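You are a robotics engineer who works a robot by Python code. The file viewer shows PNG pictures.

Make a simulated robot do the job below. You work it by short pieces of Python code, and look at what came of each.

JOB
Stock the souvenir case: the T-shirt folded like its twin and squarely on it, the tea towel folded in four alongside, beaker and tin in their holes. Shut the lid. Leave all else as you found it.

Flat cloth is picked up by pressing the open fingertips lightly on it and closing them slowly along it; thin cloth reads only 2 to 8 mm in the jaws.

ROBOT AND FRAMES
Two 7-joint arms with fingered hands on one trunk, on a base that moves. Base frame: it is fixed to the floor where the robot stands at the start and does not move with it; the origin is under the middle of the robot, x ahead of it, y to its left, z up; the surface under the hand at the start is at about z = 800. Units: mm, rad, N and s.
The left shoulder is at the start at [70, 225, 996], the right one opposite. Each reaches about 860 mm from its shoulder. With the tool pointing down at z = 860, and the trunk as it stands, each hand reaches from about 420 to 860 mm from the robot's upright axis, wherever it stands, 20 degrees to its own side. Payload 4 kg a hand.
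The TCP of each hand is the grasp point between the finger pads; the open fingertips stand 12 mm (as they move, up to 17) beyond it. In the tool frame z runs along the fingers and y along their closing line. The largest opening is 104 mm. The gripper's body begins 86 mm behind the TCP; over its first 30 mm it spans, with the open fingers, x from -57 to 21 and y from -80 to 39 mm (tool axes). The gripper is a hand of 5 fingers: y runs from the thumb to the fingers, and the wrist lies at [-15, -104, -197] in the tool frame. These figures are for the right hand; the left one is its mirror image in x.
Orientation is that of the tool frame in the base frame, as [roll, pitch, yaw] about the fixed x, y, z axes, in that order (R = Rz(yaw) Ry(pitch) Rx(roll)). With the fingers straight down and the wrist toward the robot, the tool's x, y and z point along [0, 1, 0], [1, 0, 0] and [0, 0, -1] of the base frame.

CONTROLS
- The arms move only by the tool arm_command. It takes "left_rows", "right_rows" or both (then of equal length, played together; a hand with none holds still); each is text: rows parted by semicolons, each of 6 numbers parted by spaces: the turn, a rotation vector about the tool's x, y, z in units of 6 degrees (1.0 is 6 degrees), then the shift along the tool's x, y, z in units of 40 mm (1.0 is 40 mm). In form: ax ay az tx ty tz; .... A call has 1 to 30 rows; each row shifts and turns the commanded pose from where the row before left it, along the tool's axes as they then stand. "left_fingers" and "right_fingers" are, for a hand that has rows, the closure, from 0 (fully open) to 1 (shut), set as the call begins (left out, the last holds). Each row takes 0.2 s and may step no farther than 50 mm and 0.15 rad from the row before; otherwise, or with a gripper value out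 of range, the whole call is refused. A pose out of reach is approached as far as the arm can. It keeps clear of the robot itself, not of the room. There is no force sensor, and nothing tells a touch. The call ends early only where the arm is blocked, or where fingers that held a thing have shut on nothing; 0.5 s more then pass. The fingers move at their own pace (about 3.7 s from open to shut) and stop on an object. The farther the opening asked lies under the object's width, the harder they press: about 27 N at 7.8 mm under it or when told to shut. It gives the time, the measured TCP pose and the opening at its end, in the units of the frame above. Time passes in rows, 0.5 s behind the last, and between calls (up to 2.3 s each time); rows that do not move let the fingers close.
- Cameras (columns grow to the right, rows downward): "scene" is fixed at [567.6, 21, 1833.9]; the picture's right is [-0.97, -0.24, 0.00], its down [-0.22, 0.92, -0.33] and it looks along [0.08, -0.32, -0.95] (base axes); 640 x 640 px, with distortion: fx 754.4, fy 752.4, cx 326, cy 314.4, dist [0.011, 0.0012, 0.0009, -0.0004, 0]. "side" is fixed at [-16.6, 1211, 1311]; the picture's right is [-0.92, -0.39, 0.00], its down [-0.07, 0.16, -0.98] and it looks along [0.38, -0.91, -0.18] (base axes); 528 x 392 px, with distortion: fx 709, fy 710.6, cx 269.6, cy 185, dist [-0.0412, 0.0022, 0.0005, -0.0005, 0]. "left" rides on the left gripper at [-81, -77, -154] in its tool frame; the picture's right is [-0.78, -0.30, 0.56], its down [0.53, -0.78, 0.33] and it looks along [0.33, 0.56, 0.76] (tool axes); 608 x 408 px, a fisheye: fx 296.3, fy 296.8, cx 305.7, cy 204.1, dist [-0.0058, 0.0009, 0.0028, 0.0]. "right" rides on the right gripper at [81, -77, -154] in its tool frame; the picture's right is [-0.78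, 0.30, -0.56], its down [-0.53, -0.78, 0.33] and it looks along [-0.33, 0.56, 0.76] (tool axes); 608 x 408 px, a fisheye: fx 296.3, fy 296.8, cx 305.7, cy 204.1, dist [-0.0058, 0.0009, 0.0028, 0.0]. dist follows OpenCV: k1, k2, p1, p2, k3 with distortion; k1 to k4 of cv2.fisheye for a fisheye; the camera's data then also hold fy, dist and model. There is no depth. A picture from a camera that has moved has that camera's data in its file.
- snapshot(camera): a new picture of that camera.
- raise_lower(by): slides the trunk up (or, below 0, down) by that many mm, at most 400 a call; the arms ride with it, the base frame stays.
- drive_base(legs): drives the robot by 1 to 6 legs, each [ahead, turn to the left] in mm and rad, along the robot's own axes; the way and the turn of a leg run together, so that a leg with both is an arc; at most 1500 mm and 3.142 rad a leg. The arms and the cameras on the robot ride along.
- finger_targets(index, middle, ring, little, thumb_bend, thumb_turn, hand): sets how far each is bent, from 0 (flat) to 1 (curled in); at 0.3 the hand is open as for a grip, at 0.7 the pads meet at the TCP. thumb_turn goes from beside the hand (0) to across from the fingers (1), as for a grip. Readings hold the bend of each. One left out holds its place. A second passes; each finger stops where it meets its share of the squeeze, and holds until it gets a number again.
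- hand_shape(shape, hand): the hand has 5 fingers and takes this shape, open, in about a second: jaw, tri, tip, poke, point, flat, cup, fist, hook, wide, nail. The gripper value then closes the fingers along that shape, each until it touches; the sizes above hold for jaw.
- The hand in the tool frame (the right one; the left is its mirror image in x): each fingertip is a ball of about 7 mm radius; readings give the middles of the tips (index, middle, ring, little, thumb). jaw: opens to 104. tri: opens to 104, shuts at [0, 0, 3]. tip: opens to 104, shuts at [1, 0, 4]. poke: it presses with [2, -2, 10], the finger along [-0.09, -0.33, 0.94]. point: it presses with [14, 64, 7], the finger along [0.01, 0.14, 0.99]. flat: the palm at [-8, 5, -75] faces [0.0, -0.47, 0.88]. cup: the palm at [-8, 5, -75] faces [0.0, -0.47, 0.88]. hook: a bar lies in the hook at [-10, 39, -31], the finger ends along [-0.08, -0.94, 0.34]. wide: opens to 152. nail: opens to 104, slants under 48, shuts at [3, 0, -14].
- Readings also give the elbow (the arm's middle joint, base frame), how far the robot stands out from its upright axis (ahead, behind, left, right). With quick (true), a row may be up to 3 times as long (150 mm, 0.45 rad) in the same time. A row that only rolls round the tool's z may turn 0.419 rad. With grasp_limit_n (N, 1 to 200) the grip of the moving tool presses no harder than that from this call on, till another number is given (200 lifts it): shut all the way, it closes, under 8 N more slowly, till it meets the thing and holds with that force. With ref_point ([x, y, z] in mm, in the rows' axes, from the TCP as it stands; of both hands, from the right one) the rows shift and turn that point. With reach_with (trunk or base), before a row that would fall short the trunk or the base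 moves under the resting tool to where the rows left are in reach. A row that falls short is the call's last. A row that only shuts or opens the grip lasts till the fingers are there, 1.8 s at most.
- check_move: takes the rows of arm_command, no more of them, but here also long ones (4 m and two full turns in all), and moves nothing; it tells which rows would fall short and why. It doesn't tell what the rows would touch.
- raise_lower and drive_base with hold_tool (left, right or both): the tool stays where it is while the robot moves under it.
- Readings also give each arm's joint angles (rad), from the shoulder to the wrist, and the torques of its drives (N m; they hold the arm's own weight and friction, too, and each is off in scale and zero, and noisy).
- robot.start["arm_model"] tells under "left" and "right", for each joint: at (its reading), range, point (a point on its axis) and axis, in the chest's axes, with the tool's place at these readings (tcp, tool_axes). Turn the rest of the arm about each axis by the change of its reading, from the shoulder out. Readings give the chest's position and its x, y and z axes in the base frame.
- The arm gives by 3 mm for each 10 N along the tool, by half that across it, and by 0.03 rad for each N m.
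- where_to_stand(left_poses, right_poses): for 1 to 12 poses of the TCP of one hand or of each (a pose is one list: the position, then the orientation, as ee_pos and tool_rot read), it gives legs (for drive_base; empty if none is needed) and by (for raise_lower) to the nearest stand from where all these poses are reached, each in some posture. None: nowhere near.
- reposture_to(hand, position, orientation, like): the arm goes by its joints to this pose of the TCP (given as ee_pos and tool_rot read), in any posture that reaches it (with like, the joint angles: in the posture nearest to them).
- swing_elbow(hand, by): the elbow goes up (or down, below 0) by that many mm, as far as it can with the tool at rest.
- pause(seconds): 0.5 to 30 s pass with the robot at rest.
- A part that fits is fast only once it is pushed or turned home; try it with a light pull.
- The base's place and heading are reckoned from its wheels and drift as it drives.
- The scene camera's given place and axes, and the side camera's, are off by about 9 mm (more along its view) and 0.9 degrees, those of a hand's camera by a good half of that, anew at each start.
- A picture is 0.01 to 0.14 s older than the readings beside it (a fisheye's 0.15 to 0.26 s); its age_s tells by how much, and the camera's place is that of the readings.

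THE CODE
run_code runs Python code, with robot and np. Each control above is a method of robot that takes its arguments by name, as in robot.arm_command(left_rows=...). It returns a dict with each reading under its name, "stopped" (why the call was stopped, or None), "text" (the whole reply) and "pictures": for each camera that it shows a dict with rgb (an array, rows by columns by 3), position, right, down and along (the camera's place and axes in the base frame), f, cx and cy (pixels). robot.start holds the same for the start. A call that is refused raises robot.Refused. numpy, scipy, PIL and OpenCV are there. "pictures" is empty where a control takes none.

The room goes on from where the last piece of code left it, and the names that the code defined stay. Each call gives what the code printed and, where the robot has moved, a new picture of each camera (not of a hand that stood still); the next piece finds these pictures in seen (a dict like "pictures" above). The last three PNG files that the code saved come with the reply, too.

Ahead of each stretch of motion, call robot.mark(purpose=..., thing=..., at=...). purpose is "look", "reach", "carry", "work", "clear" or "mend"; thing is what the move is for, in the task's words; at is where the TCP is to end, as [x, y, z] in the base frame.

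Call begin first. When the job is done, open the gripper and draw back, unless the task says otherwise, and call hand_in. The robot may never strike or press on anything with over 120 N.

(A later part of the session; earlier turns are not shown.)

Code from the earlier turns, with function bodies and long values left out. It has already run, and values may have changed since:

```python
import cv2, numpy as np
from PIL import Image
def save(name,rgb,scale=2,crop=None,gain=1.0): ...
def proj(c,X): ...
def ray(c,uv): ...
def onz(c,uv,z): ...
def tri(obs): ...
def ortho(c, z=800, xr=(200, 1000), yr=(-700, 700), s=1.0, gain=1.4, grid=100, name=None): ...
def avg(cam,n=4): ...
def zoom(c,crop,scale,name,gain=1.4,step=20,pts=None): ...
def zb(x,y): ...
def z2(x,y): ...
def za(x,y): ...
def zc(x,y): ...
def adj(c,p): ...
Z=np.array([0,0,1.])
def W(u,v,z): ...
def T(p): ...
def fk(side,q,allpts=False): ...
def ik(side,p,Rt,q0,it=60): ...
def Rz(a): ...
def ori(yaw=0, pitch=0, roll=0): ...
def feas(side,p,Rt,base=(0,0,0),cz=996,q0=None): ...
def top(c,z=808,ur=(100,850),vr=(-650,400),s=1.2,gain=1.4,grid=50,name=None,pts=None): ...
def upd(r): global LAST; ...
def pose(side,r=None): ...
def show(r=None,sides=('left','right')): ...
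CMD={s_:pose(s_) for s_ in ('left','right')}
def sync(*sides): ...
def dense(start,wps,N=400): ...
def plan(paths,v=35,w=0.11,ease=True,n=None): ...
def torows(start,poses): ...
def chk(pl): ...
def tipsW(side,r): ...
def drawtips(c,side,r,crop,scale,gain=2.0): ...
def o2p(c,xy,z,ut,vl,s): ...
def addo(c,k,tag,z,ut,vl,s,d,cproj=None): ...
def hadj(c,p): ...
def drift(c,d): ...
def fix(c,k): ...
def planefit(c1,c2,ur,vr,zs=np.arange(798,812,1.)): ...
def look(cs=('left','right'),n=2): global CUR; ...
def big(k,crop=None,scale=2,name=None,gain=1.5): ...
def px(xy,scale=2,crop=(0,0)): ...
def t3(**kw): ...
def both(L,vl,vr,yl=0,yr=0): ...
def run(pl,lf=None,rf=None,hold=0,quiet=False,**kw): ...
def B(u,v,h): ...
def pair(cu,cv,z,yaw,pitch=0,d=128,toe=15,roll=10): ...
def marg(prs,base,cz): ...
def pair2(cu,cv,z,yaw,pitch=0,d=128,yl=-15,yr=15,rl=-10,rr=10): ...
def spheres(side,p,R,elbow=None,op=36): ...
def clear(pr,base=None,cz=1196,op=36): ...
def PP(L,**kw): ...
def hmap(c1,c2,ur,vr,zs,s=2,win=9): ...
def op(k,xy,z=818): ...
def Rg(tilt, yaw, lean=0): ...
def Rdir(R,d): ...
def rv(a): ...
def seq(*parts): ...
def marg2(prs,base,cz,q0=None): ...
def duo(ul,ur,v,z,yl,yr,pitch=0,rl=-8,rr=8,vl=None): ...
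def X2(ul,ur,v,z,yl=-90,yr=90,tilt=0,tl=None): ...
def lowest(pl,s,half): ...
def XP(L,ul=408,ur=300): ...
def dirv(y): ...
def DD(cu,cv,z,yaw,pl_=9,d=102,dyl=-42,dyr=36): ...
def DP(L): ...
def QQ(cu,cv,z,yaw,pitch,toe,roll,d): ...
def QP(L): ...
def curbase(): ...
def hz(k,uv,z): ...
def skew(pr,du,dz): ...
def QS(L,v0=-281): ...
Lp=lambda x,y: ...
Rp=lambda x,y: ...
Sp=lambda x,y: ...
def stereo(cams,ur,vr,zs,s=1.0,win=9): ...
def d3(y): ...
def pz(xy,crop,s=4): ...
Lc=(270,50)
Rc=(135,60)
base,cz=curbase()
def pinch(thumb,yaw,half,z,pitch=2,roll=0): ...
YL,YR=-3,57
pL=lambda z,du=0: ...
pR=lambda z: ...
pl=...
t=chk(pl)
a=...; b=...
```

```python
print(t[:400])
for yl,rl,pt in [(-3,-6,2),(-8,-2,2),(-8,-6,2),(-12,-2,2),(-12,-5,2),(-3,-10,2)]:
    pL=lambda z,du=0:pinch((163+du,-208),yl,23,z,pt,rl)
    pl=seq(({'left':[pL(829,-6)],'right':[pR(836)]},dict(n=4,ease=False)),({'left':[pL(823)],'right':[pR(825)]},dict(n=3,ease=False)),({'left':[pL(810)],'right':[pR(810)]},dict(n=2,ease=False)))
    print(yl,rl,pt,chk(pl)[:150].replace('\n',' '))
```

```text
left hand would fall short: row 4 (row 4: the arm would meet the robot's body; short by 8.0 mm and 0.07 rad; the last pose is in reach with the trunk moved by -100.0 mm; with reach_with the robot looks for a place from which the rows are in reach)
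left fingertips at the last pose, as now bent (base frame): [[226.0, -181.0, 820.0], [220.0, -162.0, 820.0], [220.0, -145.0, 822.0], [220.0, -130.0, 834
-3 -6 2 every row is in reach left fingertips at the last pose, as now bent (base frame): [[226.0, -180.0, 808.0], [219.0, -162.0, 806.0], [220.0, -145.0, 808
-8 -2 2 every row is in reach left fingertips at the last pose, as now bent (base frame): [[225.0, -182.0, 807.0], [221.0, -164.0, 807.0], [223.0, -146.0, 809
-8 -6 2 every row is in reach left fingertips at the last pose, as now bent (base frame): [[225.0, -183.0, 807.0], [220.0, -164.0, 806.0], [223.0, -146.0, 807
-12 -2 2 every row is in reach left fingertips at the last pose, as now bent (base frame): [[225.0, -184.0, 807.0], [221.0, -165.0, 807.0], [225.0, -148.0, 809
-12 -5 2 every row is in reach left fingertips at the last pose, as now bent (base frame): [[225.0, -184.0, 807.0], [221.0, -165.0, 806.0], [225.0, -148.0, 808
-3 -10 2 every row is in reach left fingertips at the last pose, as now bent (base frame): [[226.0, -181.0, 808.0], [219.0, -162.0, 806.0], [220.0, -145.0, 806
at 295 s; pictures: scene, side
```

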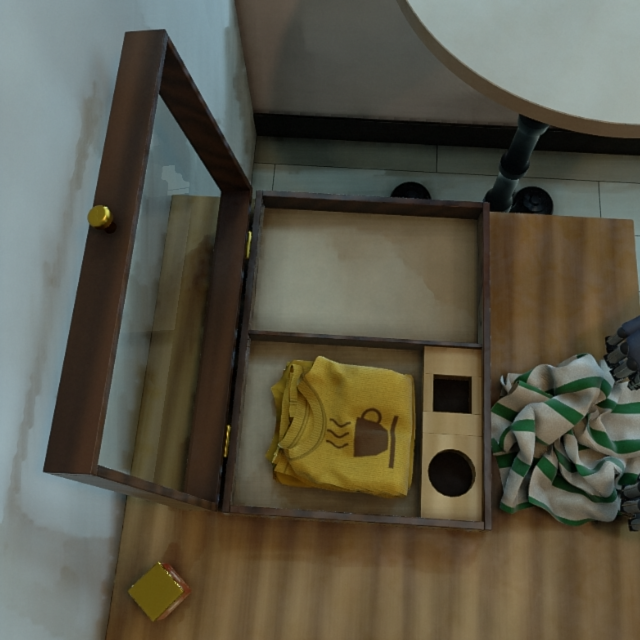

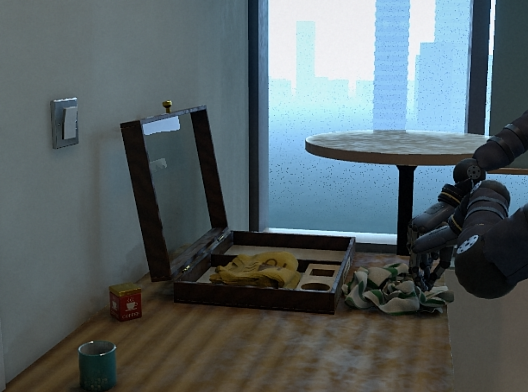

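```python
YL=-8
pL=lambda z,du=0:pinch((163+du,-207.5),YL,23,z,2,-3)
pl=seq(({'left':[pL(829,-6)],'right':[pR(836)]},dict(n=4,ease=False)),({'left':[pL(823)],'right':[pR(825)]},dict(n=3,ease=False)))
t=chk(pl); print(t[:60])
def tops(ur,vr,z=805,s=3.5,grid=20,cams=('left','right'),vert=True):
    tp=[T(p) for s_ in ('left','right') for p in tipsW(s_,LAST)]
    ims=[top(CUR[k],z,ur,vr,s=s,grid=grid,pts=tp) for k in cams]
    Image.fromarray((np.vstack if vert else np.hstack)(ims)).save('a.png'); return np.round(tp)
if t.startswith('every row'):
    run(pl,lf=0.68,rf=0.65)
    look(['left','right'],3)
    print(tops((110,290),(-440,-160))); big('left',name='b.png'); big('right',name='c.png')
```

```text
every row is in reach
left fingertips at the last pose, as n
t 297.6 stopped None base [-198.4, -17.0, 0.19] chest [-197.2, -18.5, 1222.0]
left uvz [ 185.4 -211.8  823. ] yaw/pitch/roll [-7.9  1.8 -3.2] w 33.5 q [0.852, -0.269, -1.632, 1.44, 0.19, -1.559, 1.574]
    tips [[-6.2, 24.7, 3.5], [10.8, 24.2, 4.6], [27.3, 24.4, -0.7], [43.0, 25.2, -12.0], [-0.1, -24.4, 3.5]] tq [11.43, -7.93, 4.4, 2.86, -0.64, 0.1, 0.12]
right uvz [ 164.5 -342.6  823.1] yaw/pitch/roll [57.   1.9  2.6] w 34.5 q [0.918, 1.56, -1.611, 1.904, 2.155, -0.494, -1.216]
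    tips [[6.4, 24.7, 5.0], [-12.4, 26.2, 4.6], [-28.4, 25.3, -0.1], [-42.3, 27.8, -12.0], [-0.2, -26.2, 3.1]] tq [5.45, 8.09, 5.72, 1.75, 0.29, 0.27, -0.02]
   err left [-0.4 -1.1  0. ] [-0.22  0.18  0.07]
   err right [-1.1 -0.6 -1.9] [ 0.15  0.56 -0.  ]
[[ 209. -222.  821.]
 [ 211. -205.  819.]
 [ 213. -188.  823.]
 [ 216. -172.  833.]
 [ 161. -209.  819.]
 [ 173. -318.  819.]
 [ 189. -327.  819.]
 [ 202. -337.  823.]
 [ 215. -343.  834.]
 [ 150. -365.  819.]]
at 298 s; pictures: scene, right, left, side, a.png, b.png, c.png
```

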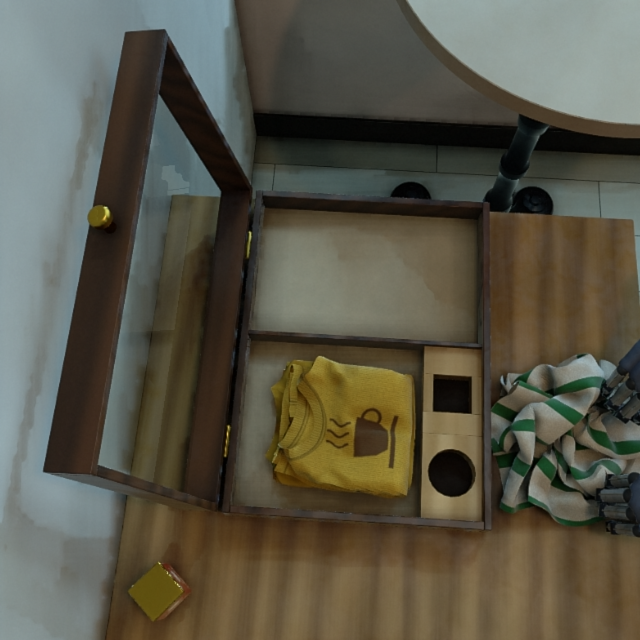

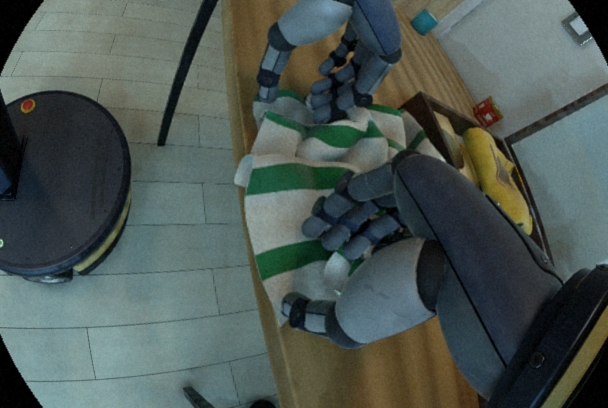

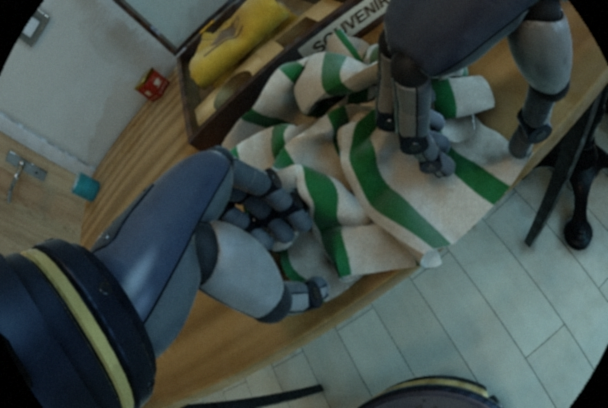

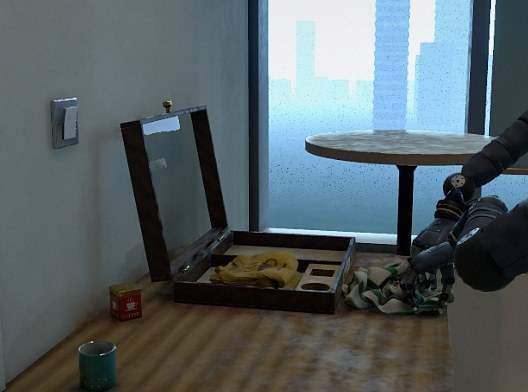

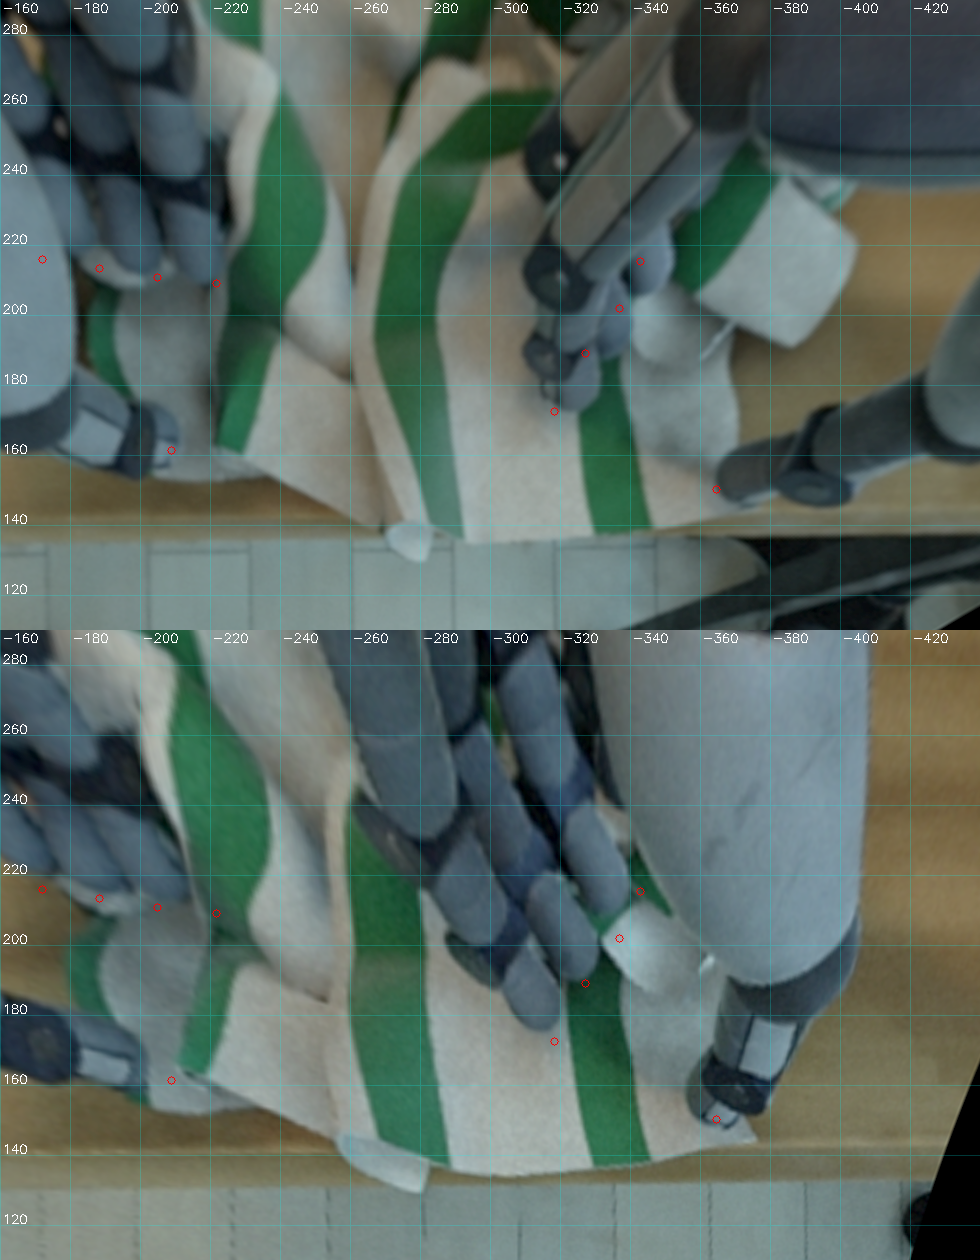

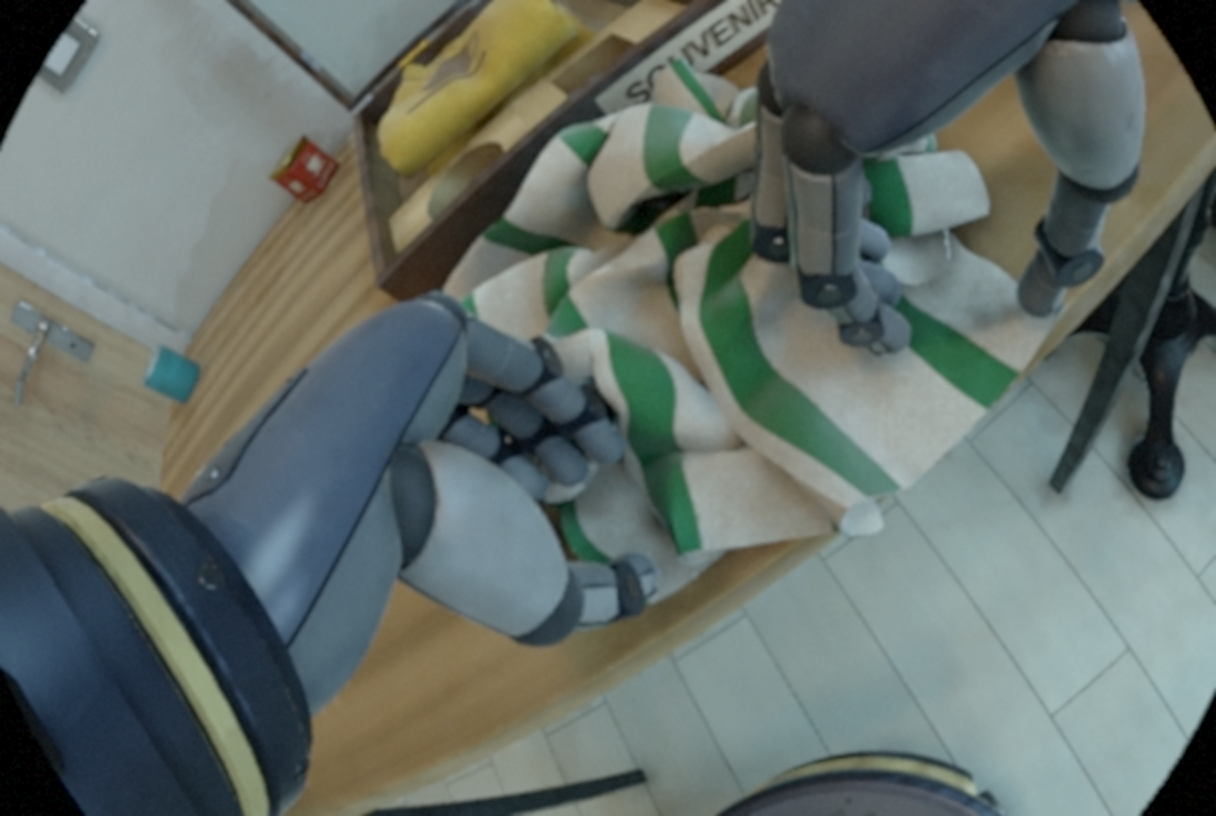

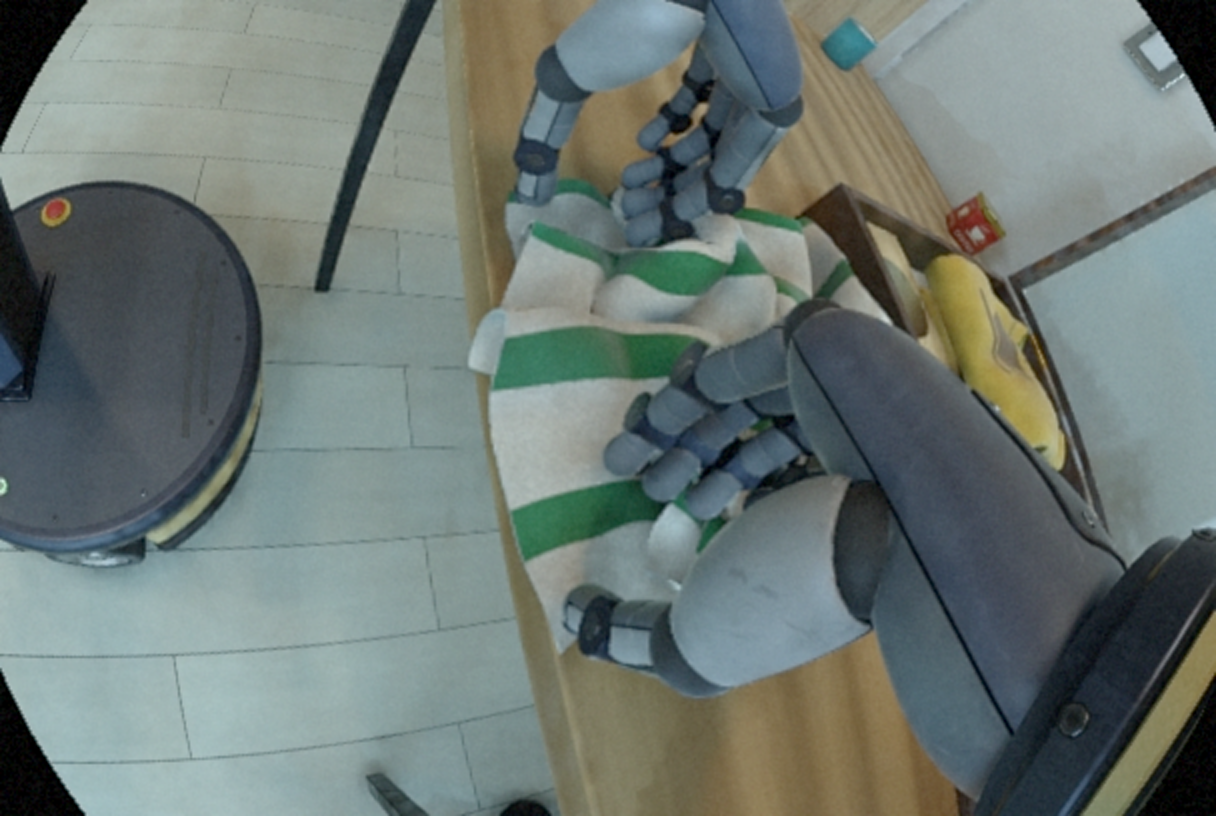

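```python
pR=lambda z:pinch((155,-360),YR,25,z,2,2)
Lq=lambda u,v,z,p=2:(W(u,v,z),ori(YL,p,-3))
pl=seq(({'left':[Lq(177,-209,824,0)],'right':[pR(824)]},dict(n=2,ease=False)),({'left':[Lq(177.5,-209,817,0)],'right':[pR(818)]},dict(n=2,ease=False)))
t=chk(pl); print(t[:60])
if t.startswith('every row'):
    run(pl,lf=0.76)
    look(['left','right'],3)
    print(tops((110,290),(-440,-160))); zoom(CUR['left'],(230,170,400,330),6,'b.png')
```

```text
every row is in reach
left fingertips at the last pose, as n
t 298.8 stopped None base [-198.4, -17.0, 0.19] chest [-197.2, -18.6, 1222.0]
left uvz [ 176.6 -209.4  817.1] yaw/pitch/roll [-7.9  0.  -3. ] w 24.2 q [0.836, -0.265, -1.628, 1.445, 0.204, -1.566, 1.569]
    tips [[-6.2, 18.5, 3.7], [11.6, 18.6, 4.5], [26.6, 19.1, -0.1], [42.6, 22.6, -10.8], [0.1, -18.1, 2.1]] tq [11.16, -7.76, 4.1, 3.75, -0.77, 0.08, 0.14]
right uvz [ 166.9 -340.   815.8] yaw/pitch/roll [56.9  1.8  2.7] w 34.5 q [0.908, 1.538, -1.614, 1.89, 2.152, -0.48, -1.216]
    tips [[6.4, 24.7, 5.0], [-12.4, 26.2, 4.6], [-28.4, 25.3, -0.1], [-42.3, 27.8, -12.0], [-0.2, -26.2, 3.1]] tq [5.47, 7.78, 5.73, 1.31, 0.26, 0.3, -0.1]
   err left [-0.9 -0.4  0.1] [ 0.02 -0.02  0.09]
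   err right [-1.7 -1.  -2.2] [ 0.09  0.71 -0.06]
[[ 194. -218.  814.]
 [ 197. -201.  812.]
 [ 199. -186.  816.]
 [ 205. -170.  826.]
 [ 159. -207.  815.]
 [ 175. -316.  812.]
 [ 192. -325.  811.]
 [ 205. -334.  815.]
 [ 218. -340.  827.]
 [ 153. -362.  812.]]
at 299 s; pictures: scene, right, left, side, a.png, b.png
```

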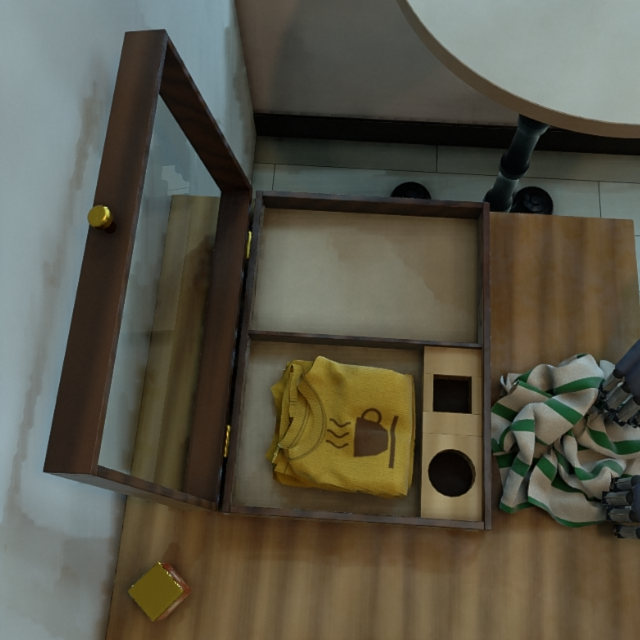

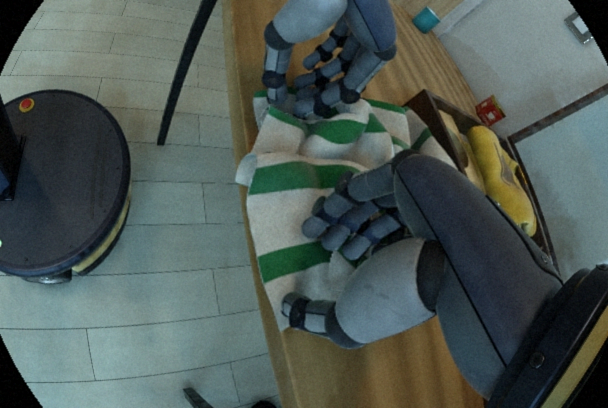

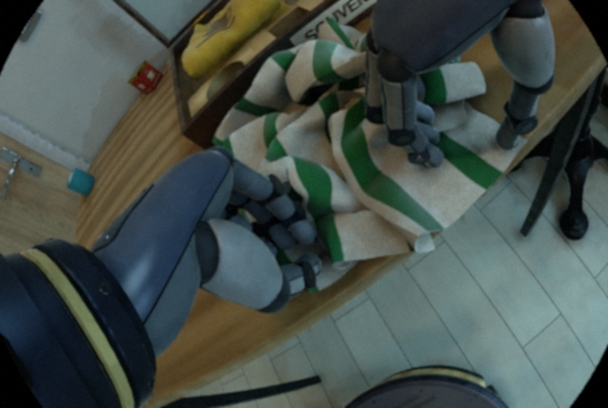

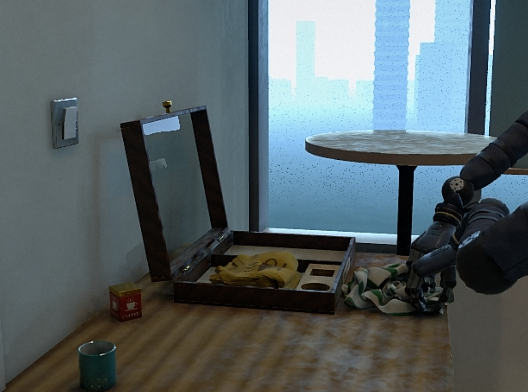

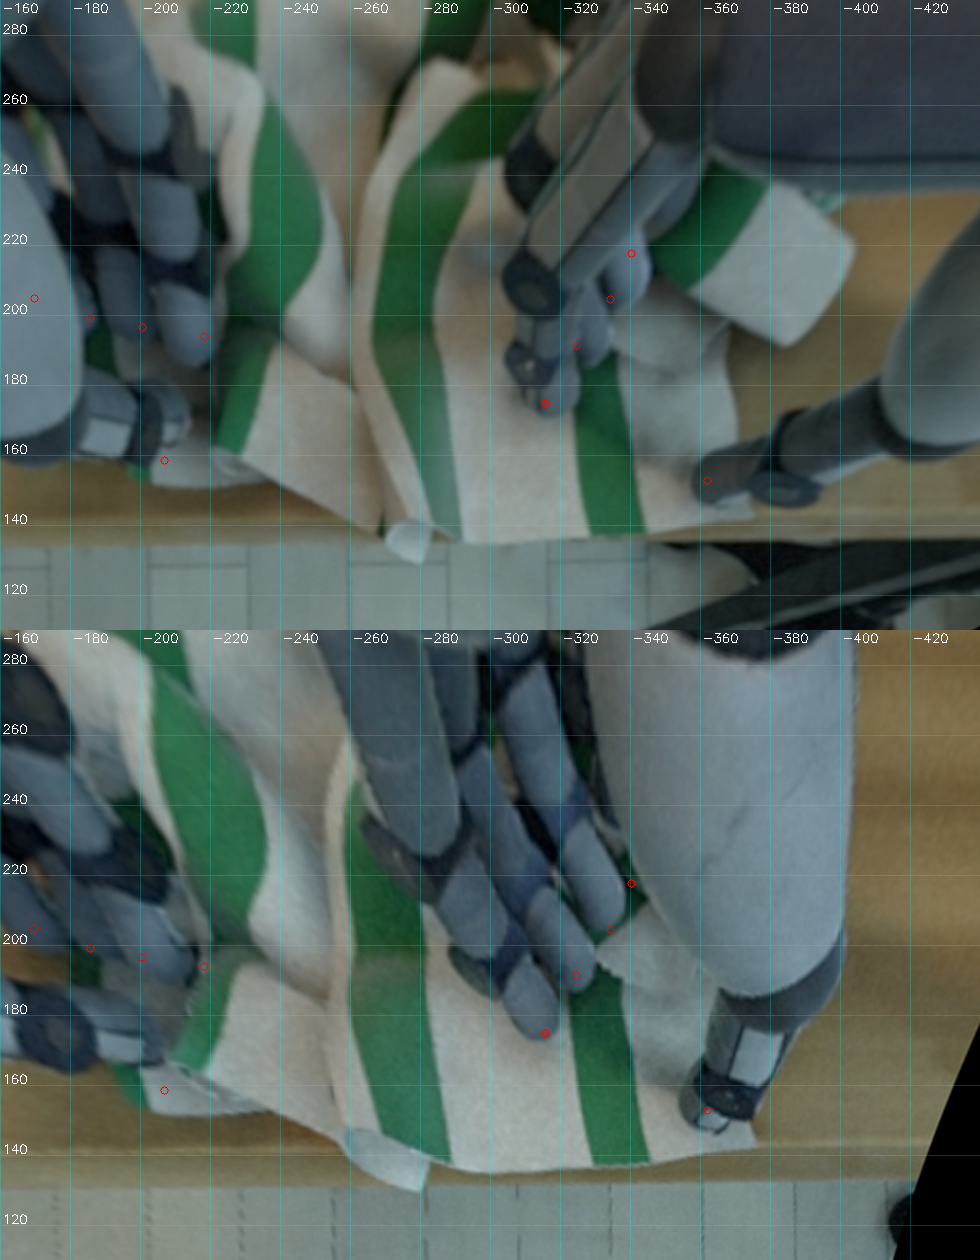

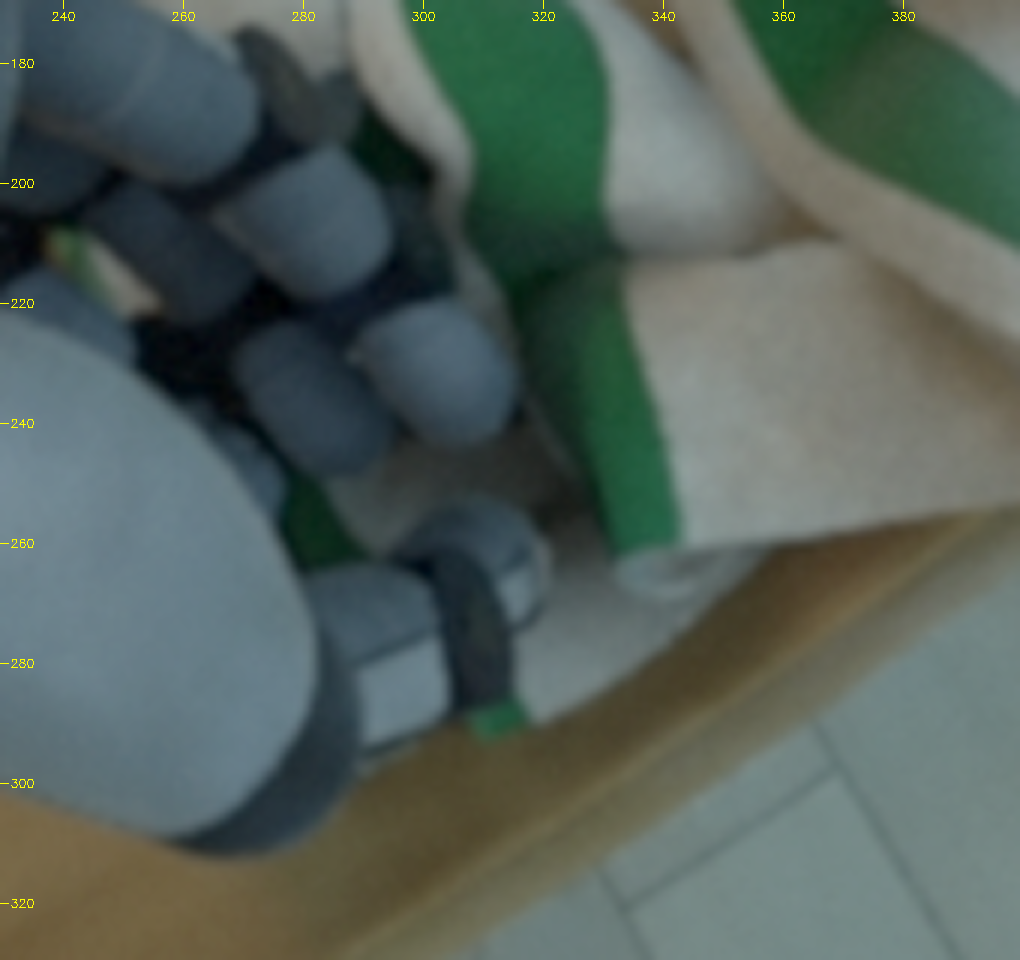

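```python
pl=seq(({'left':[Lq(185,-210,816.5,0)],'right':[pR(817)]},dict(n=2,ease=False)),({'left':[Lq(185,-210,810,2.5)],'right':[pR(811)]},dict(n=2,ease=False)))
t=chk(pl); print(t[:60])
if t.startswith('every row'):
    run(pl,lf=0.68)
    look(['left','right'],3)
    print(tops((110,290),(-440,-160))); zoom(CUR['left'],(230,170,400,330),6,'b.png')
```

```text
every row is in reach
left fingertips at the last pose, as n
t 300.1 stopped None base [-198.4, -17.0, 0.19] chest [-199.2, -17.6, 1222.3]
left uvz [ 183.5 -211.1  813.4] yaw/pitch/roll [-8.2  2.7 -3.3] w 32.5 q [0.831, -0.265, -1.649, 1.426, 0.157, -1.536, 1.581]
    tips [[-6.4, 22.8, 3.9], [11.4, 22.9, 3.7], [27.4, 24.2, 1.0], [43.1, 26.1, -12.3], [0.8, -24.1, 2.1]] tq [9.42, -6.43, 2.93, 1.6, -0.27, -0.08, 0.0]
right uvz [ 167.1 -339.2  813.2] yaw/pitch/roll [56.9  1.4  2.2] w 35.0 q [0.904, 1.529, -1.614, 1.885, 2.131, -0.471, -1.203]
    tips [[6.4, 24.7, 5.0], [-12.4, 26.2, 4.6], [-28.4, 25.3, -0.1], [-42.3, 27.8, -12.0], [-0.2, -26.2, 3.1]] tq [3.27, 6.67, 2.88, 0.68, -0.15, 0.4, -0.22]
   err left [-1.5 -1.1  3.4] [-0.26 -0.23 -0.23]
   err right [-1.5 -0.2  2.2] [-0.48  0.39 -0.1 ]
[[ 205. -221.  811.]
 [ 208. -203.  810.]
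 [ 211. -188.  812.]
 [ 215. -171.  824.]
 [ 160. -207.  810.]
 [ 175. -315.  809.]
 [ 192. -324.  809.]
 [ 205. -334.  813.]
 [ 218. -339.  824.]
 [ 153. -361.  809.]]
at 300 s; pictures: scene, left, side, a.png, b.png
```

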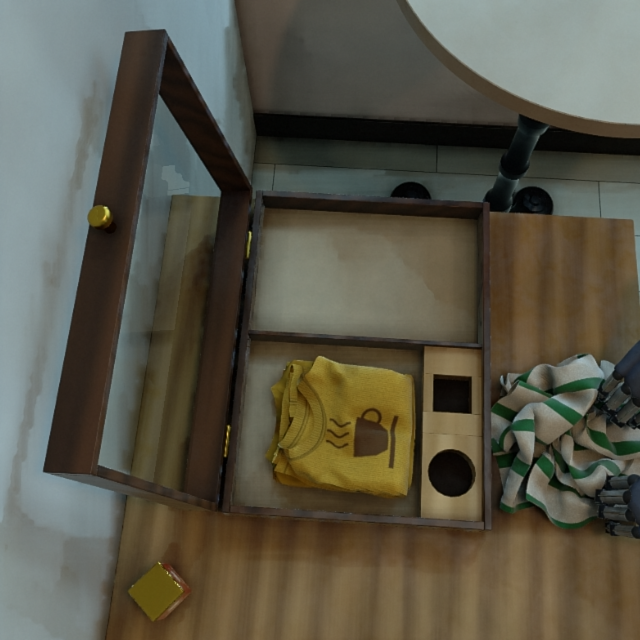

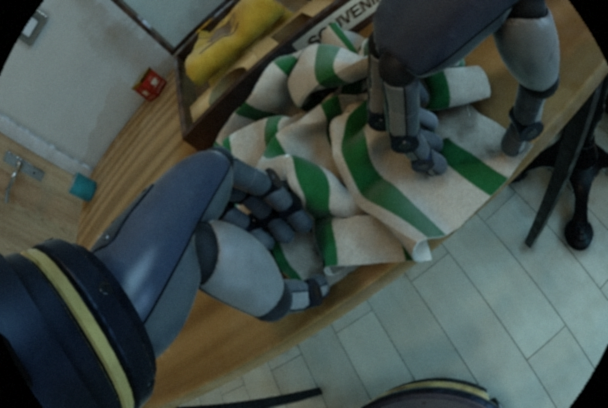

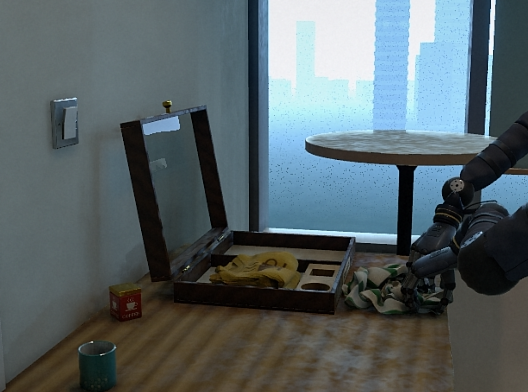

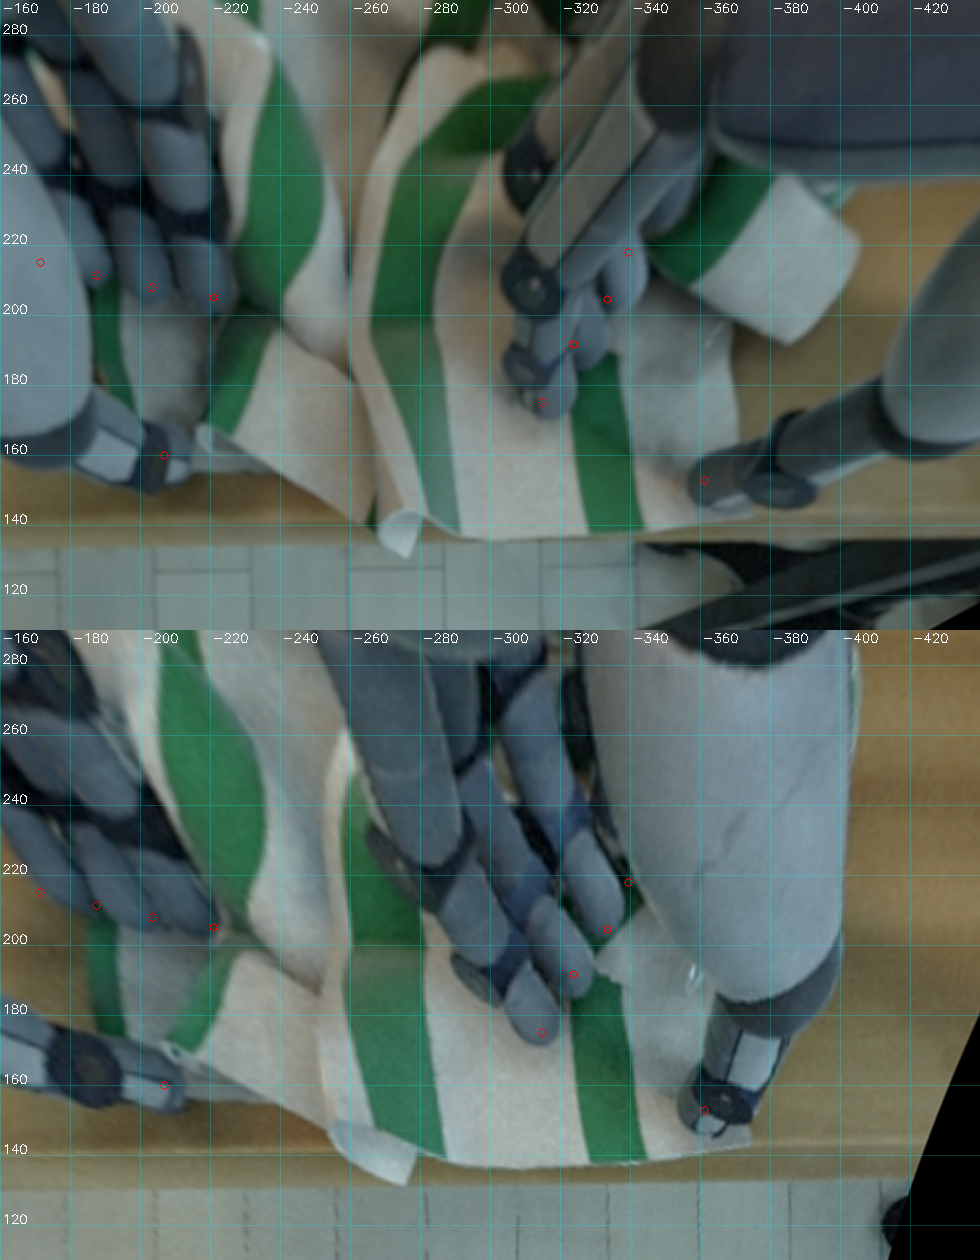

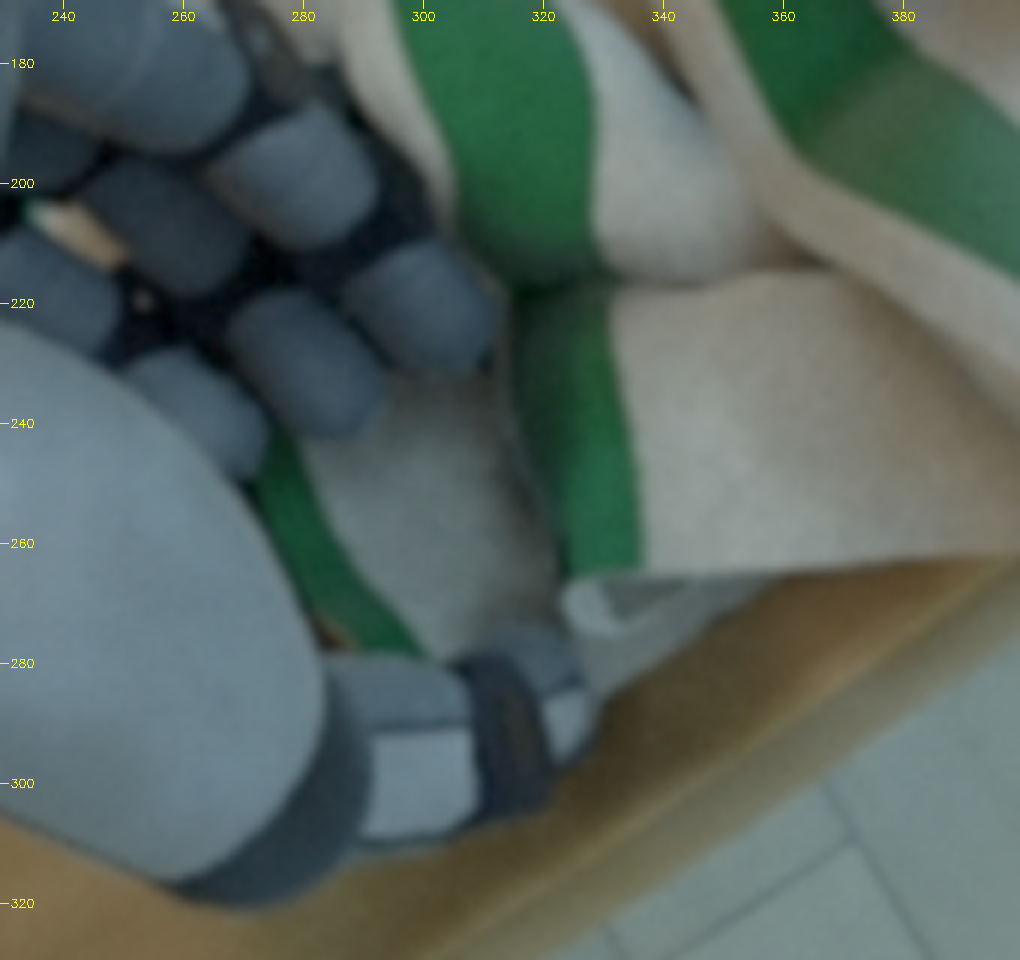

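```python
def hold(n): return {s:[CMD[s]]*n for s in ('left','right')}
run(hold(3),lf=0.86,rf=0.86)
look(['left','right'],3)
zoom(CUR['left'],(230,170,400,330),6,'a.png'); zoom(CUR['right'],(230,170,400,340),6,'b.png'); zoom(CUR['left'],(390,90,560,240),6,'c.png')
```

```text
t 301.8 stopped None base [-198.4, -17.0, 0.19] chest [-197.9, -17.9, 1222.1]
left uvz [ 184.2 -210.8  811.2] yaw/pitch/roll [-8.2  2.7 -3.2] w 11.0 q [0.831, -0.264, -1.651, 1.424, 0.157, -1.534, 1.583]
    tips [[-6.4, 9.8, 3.2], [11.1, 9.5, 2.2], [27.1, 6.8, 0.0], [42.6, 8.8, -11.9], [-1.4, -6.6, 1.2]] tq [10.55, -6.91, 4.02, 2.7, -0.46, -0.21, 0.08]
right uvz [ 168.2 -338.6  811.8] yaw/pitch/roll [57.   1.9  2.2] w 7.8 q [0.899, 1.527, -1.616, 1.881, 2.155, -0.464, -1.229]
    tips [[5.9, 8.2, 3.3], [-11.1, 9.0, 3.2], [-27.4, 5.0, 0.0], [-42.5, 7.0, -11.9], [-0.9, -6.7, 0.6]] tq [3.73, 7.62, 3.71, 0.45, -0.12, -0.21, -0.06]
   err left [-0.8 -0.8  1.2] [-0.2  -0.23 -0.23]
   err right [-0.4  0.4  0.8] [-0.    0.19 -0.  ]
at 302 s; pictures: scene, right, left, side, a.png, b.png, c.png
```

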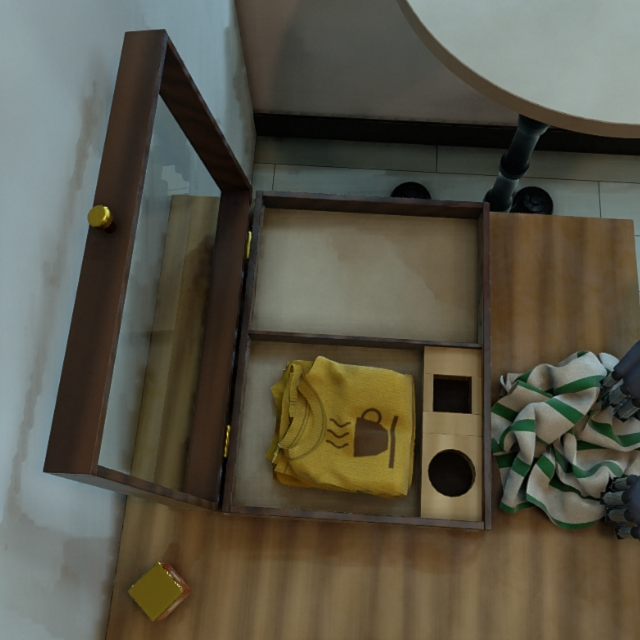

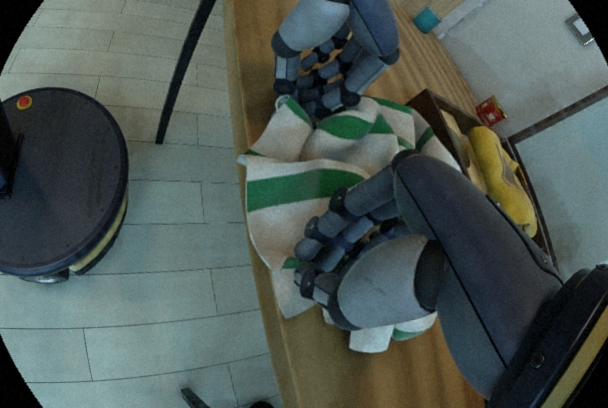

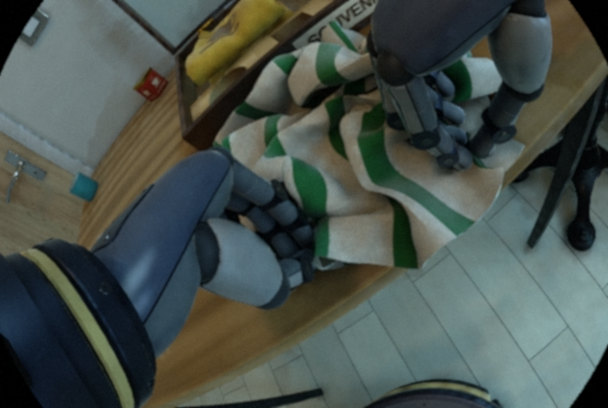

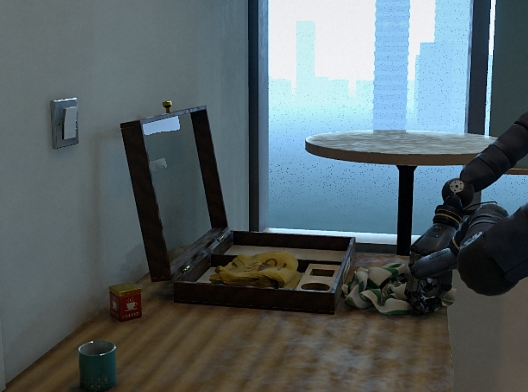

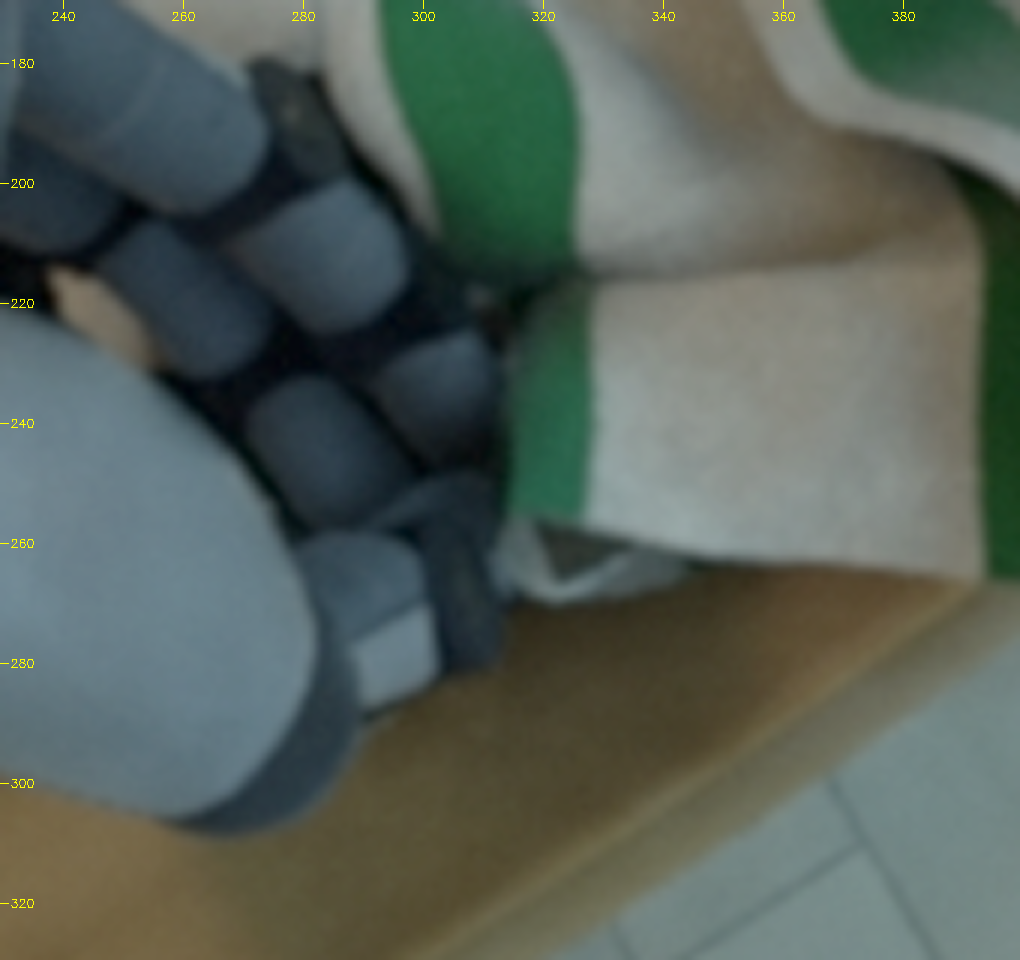

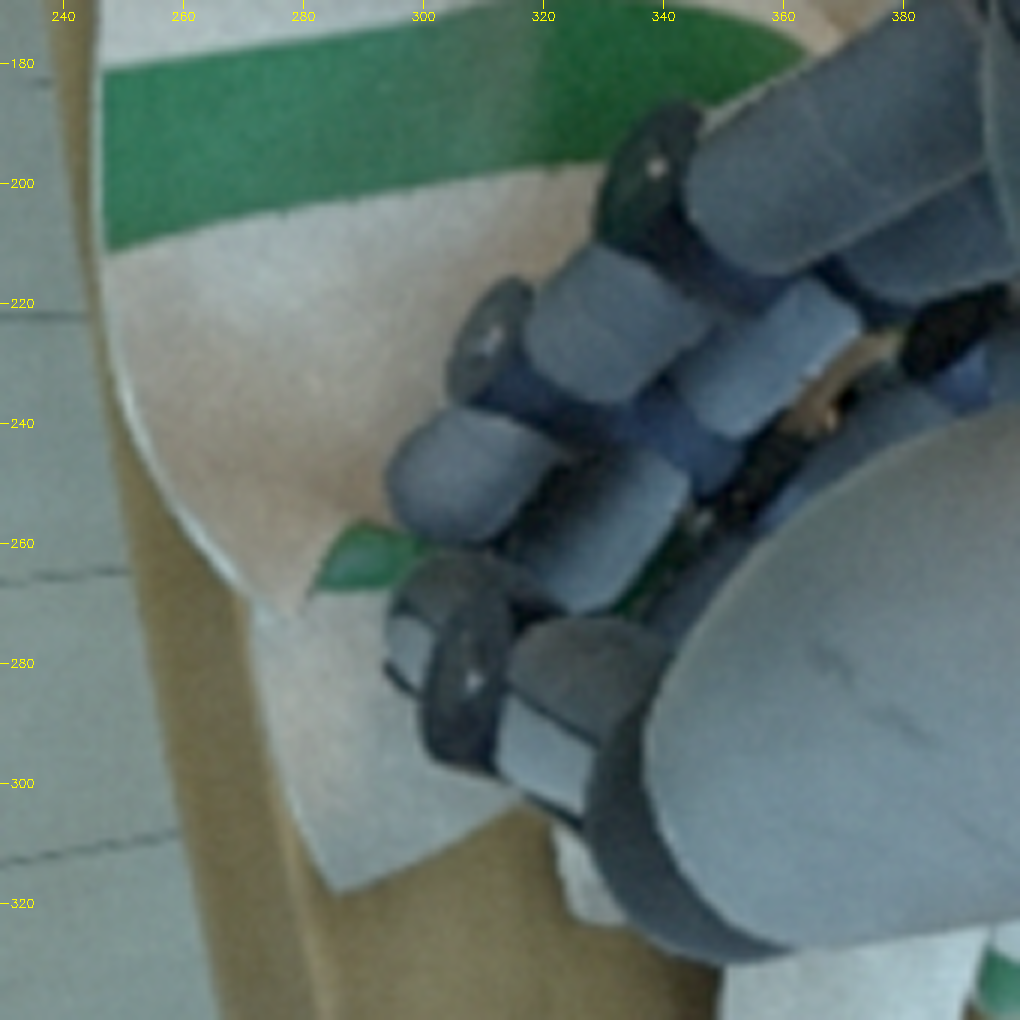

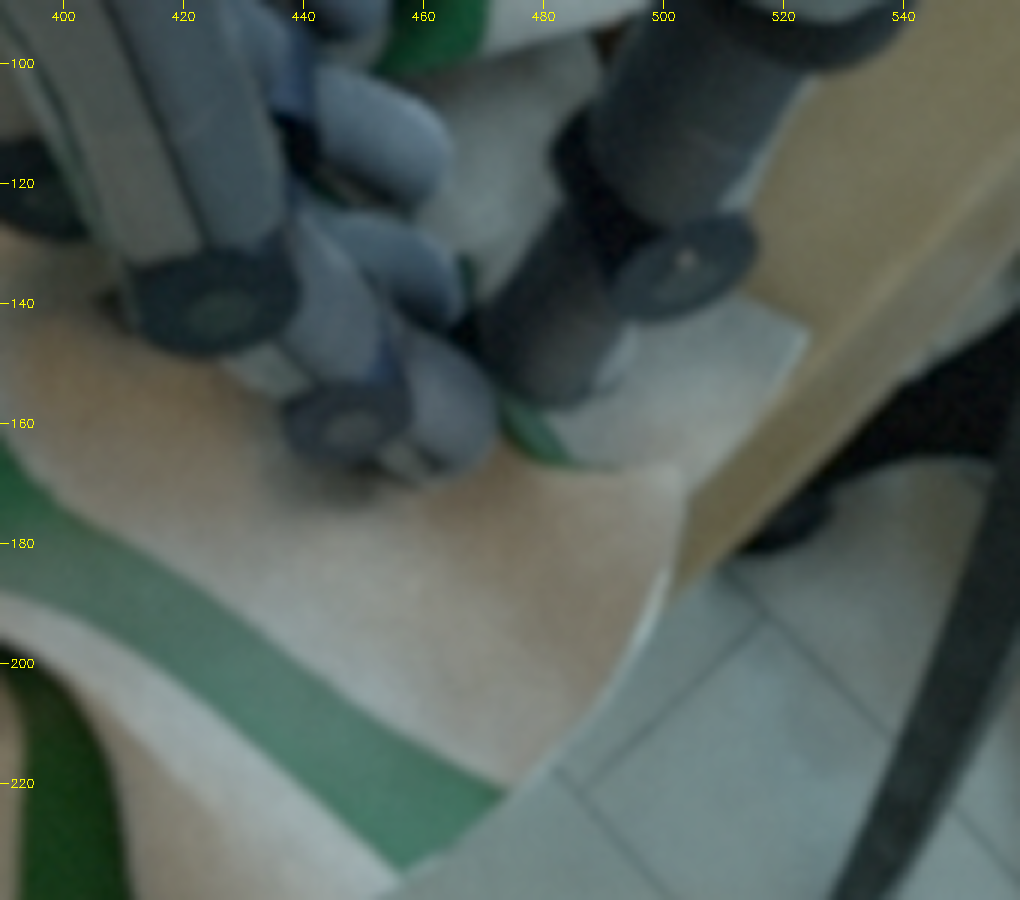

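```python
pl={s:[(CMD[s][0]-2.5*Z,CMD[s][1])]*4 for s in ('left','right')}
try: run(pl,lf=1,rf=1)
except RuntimeError as e: print(e)
look(['left','right'],3)
zoom(CUR['left'],(230,170,400,330),6,'a.png'); zoom(CUR['right'],(230,170,400,340),6,'b.png'); zoom(CUR['left'],(390,90,560,240),6,'c.png')
```

```text
t 303.1 stopped None base [-198.4, -17.0, 0.19] chest [-198.6, -17.4, 1222.2]
left uvz [ 183.4 -211.5  811.8] yaw/pitch/roll [-8.3  2.9 -3.4] w 2.8 q [0.86, -0.267, -1.682, 1.424, 0.187, -1.525, 1.618]
    tips [[-2.6, 8.6, 3.9], [11.6, 6.2, 3.0], [26.8, 3.2, 0.4], [43.3, 4.8, -12.9], [3.5, -0.4, -0.6]] tq [9.21, -4.28, 1.75, 1.02, 0.04, -0.38, 0.08]
right uvz [ 168.6 -337.7  810.9] yaw/pitch/roll [57.1  2.   2. ] w 1.0 q [0.897, 1.524, -1.618, 1.88, 2.155, -0.459, -1.234]
    tips [[6.5, 1.9, 2.2], [-11.2, 4.3, 2.2], [-26.9, -0.2, -0.3], [-43.0, 2.6, -12.0], [-2.6, 3.8, -2.2]] tq [2.97, 8.75, 2.91, 0.02, -0.3, -0.08, 0.02]
   err left [-1.6 -1.5  4.3] [-0.37 -0.41 -0.33]
   err right [-0.   1.4  2.4] [-0.02  0.01  0.11]
at 304 s; pictures: scene, right, left, side, a.png, b.png, c.png
```

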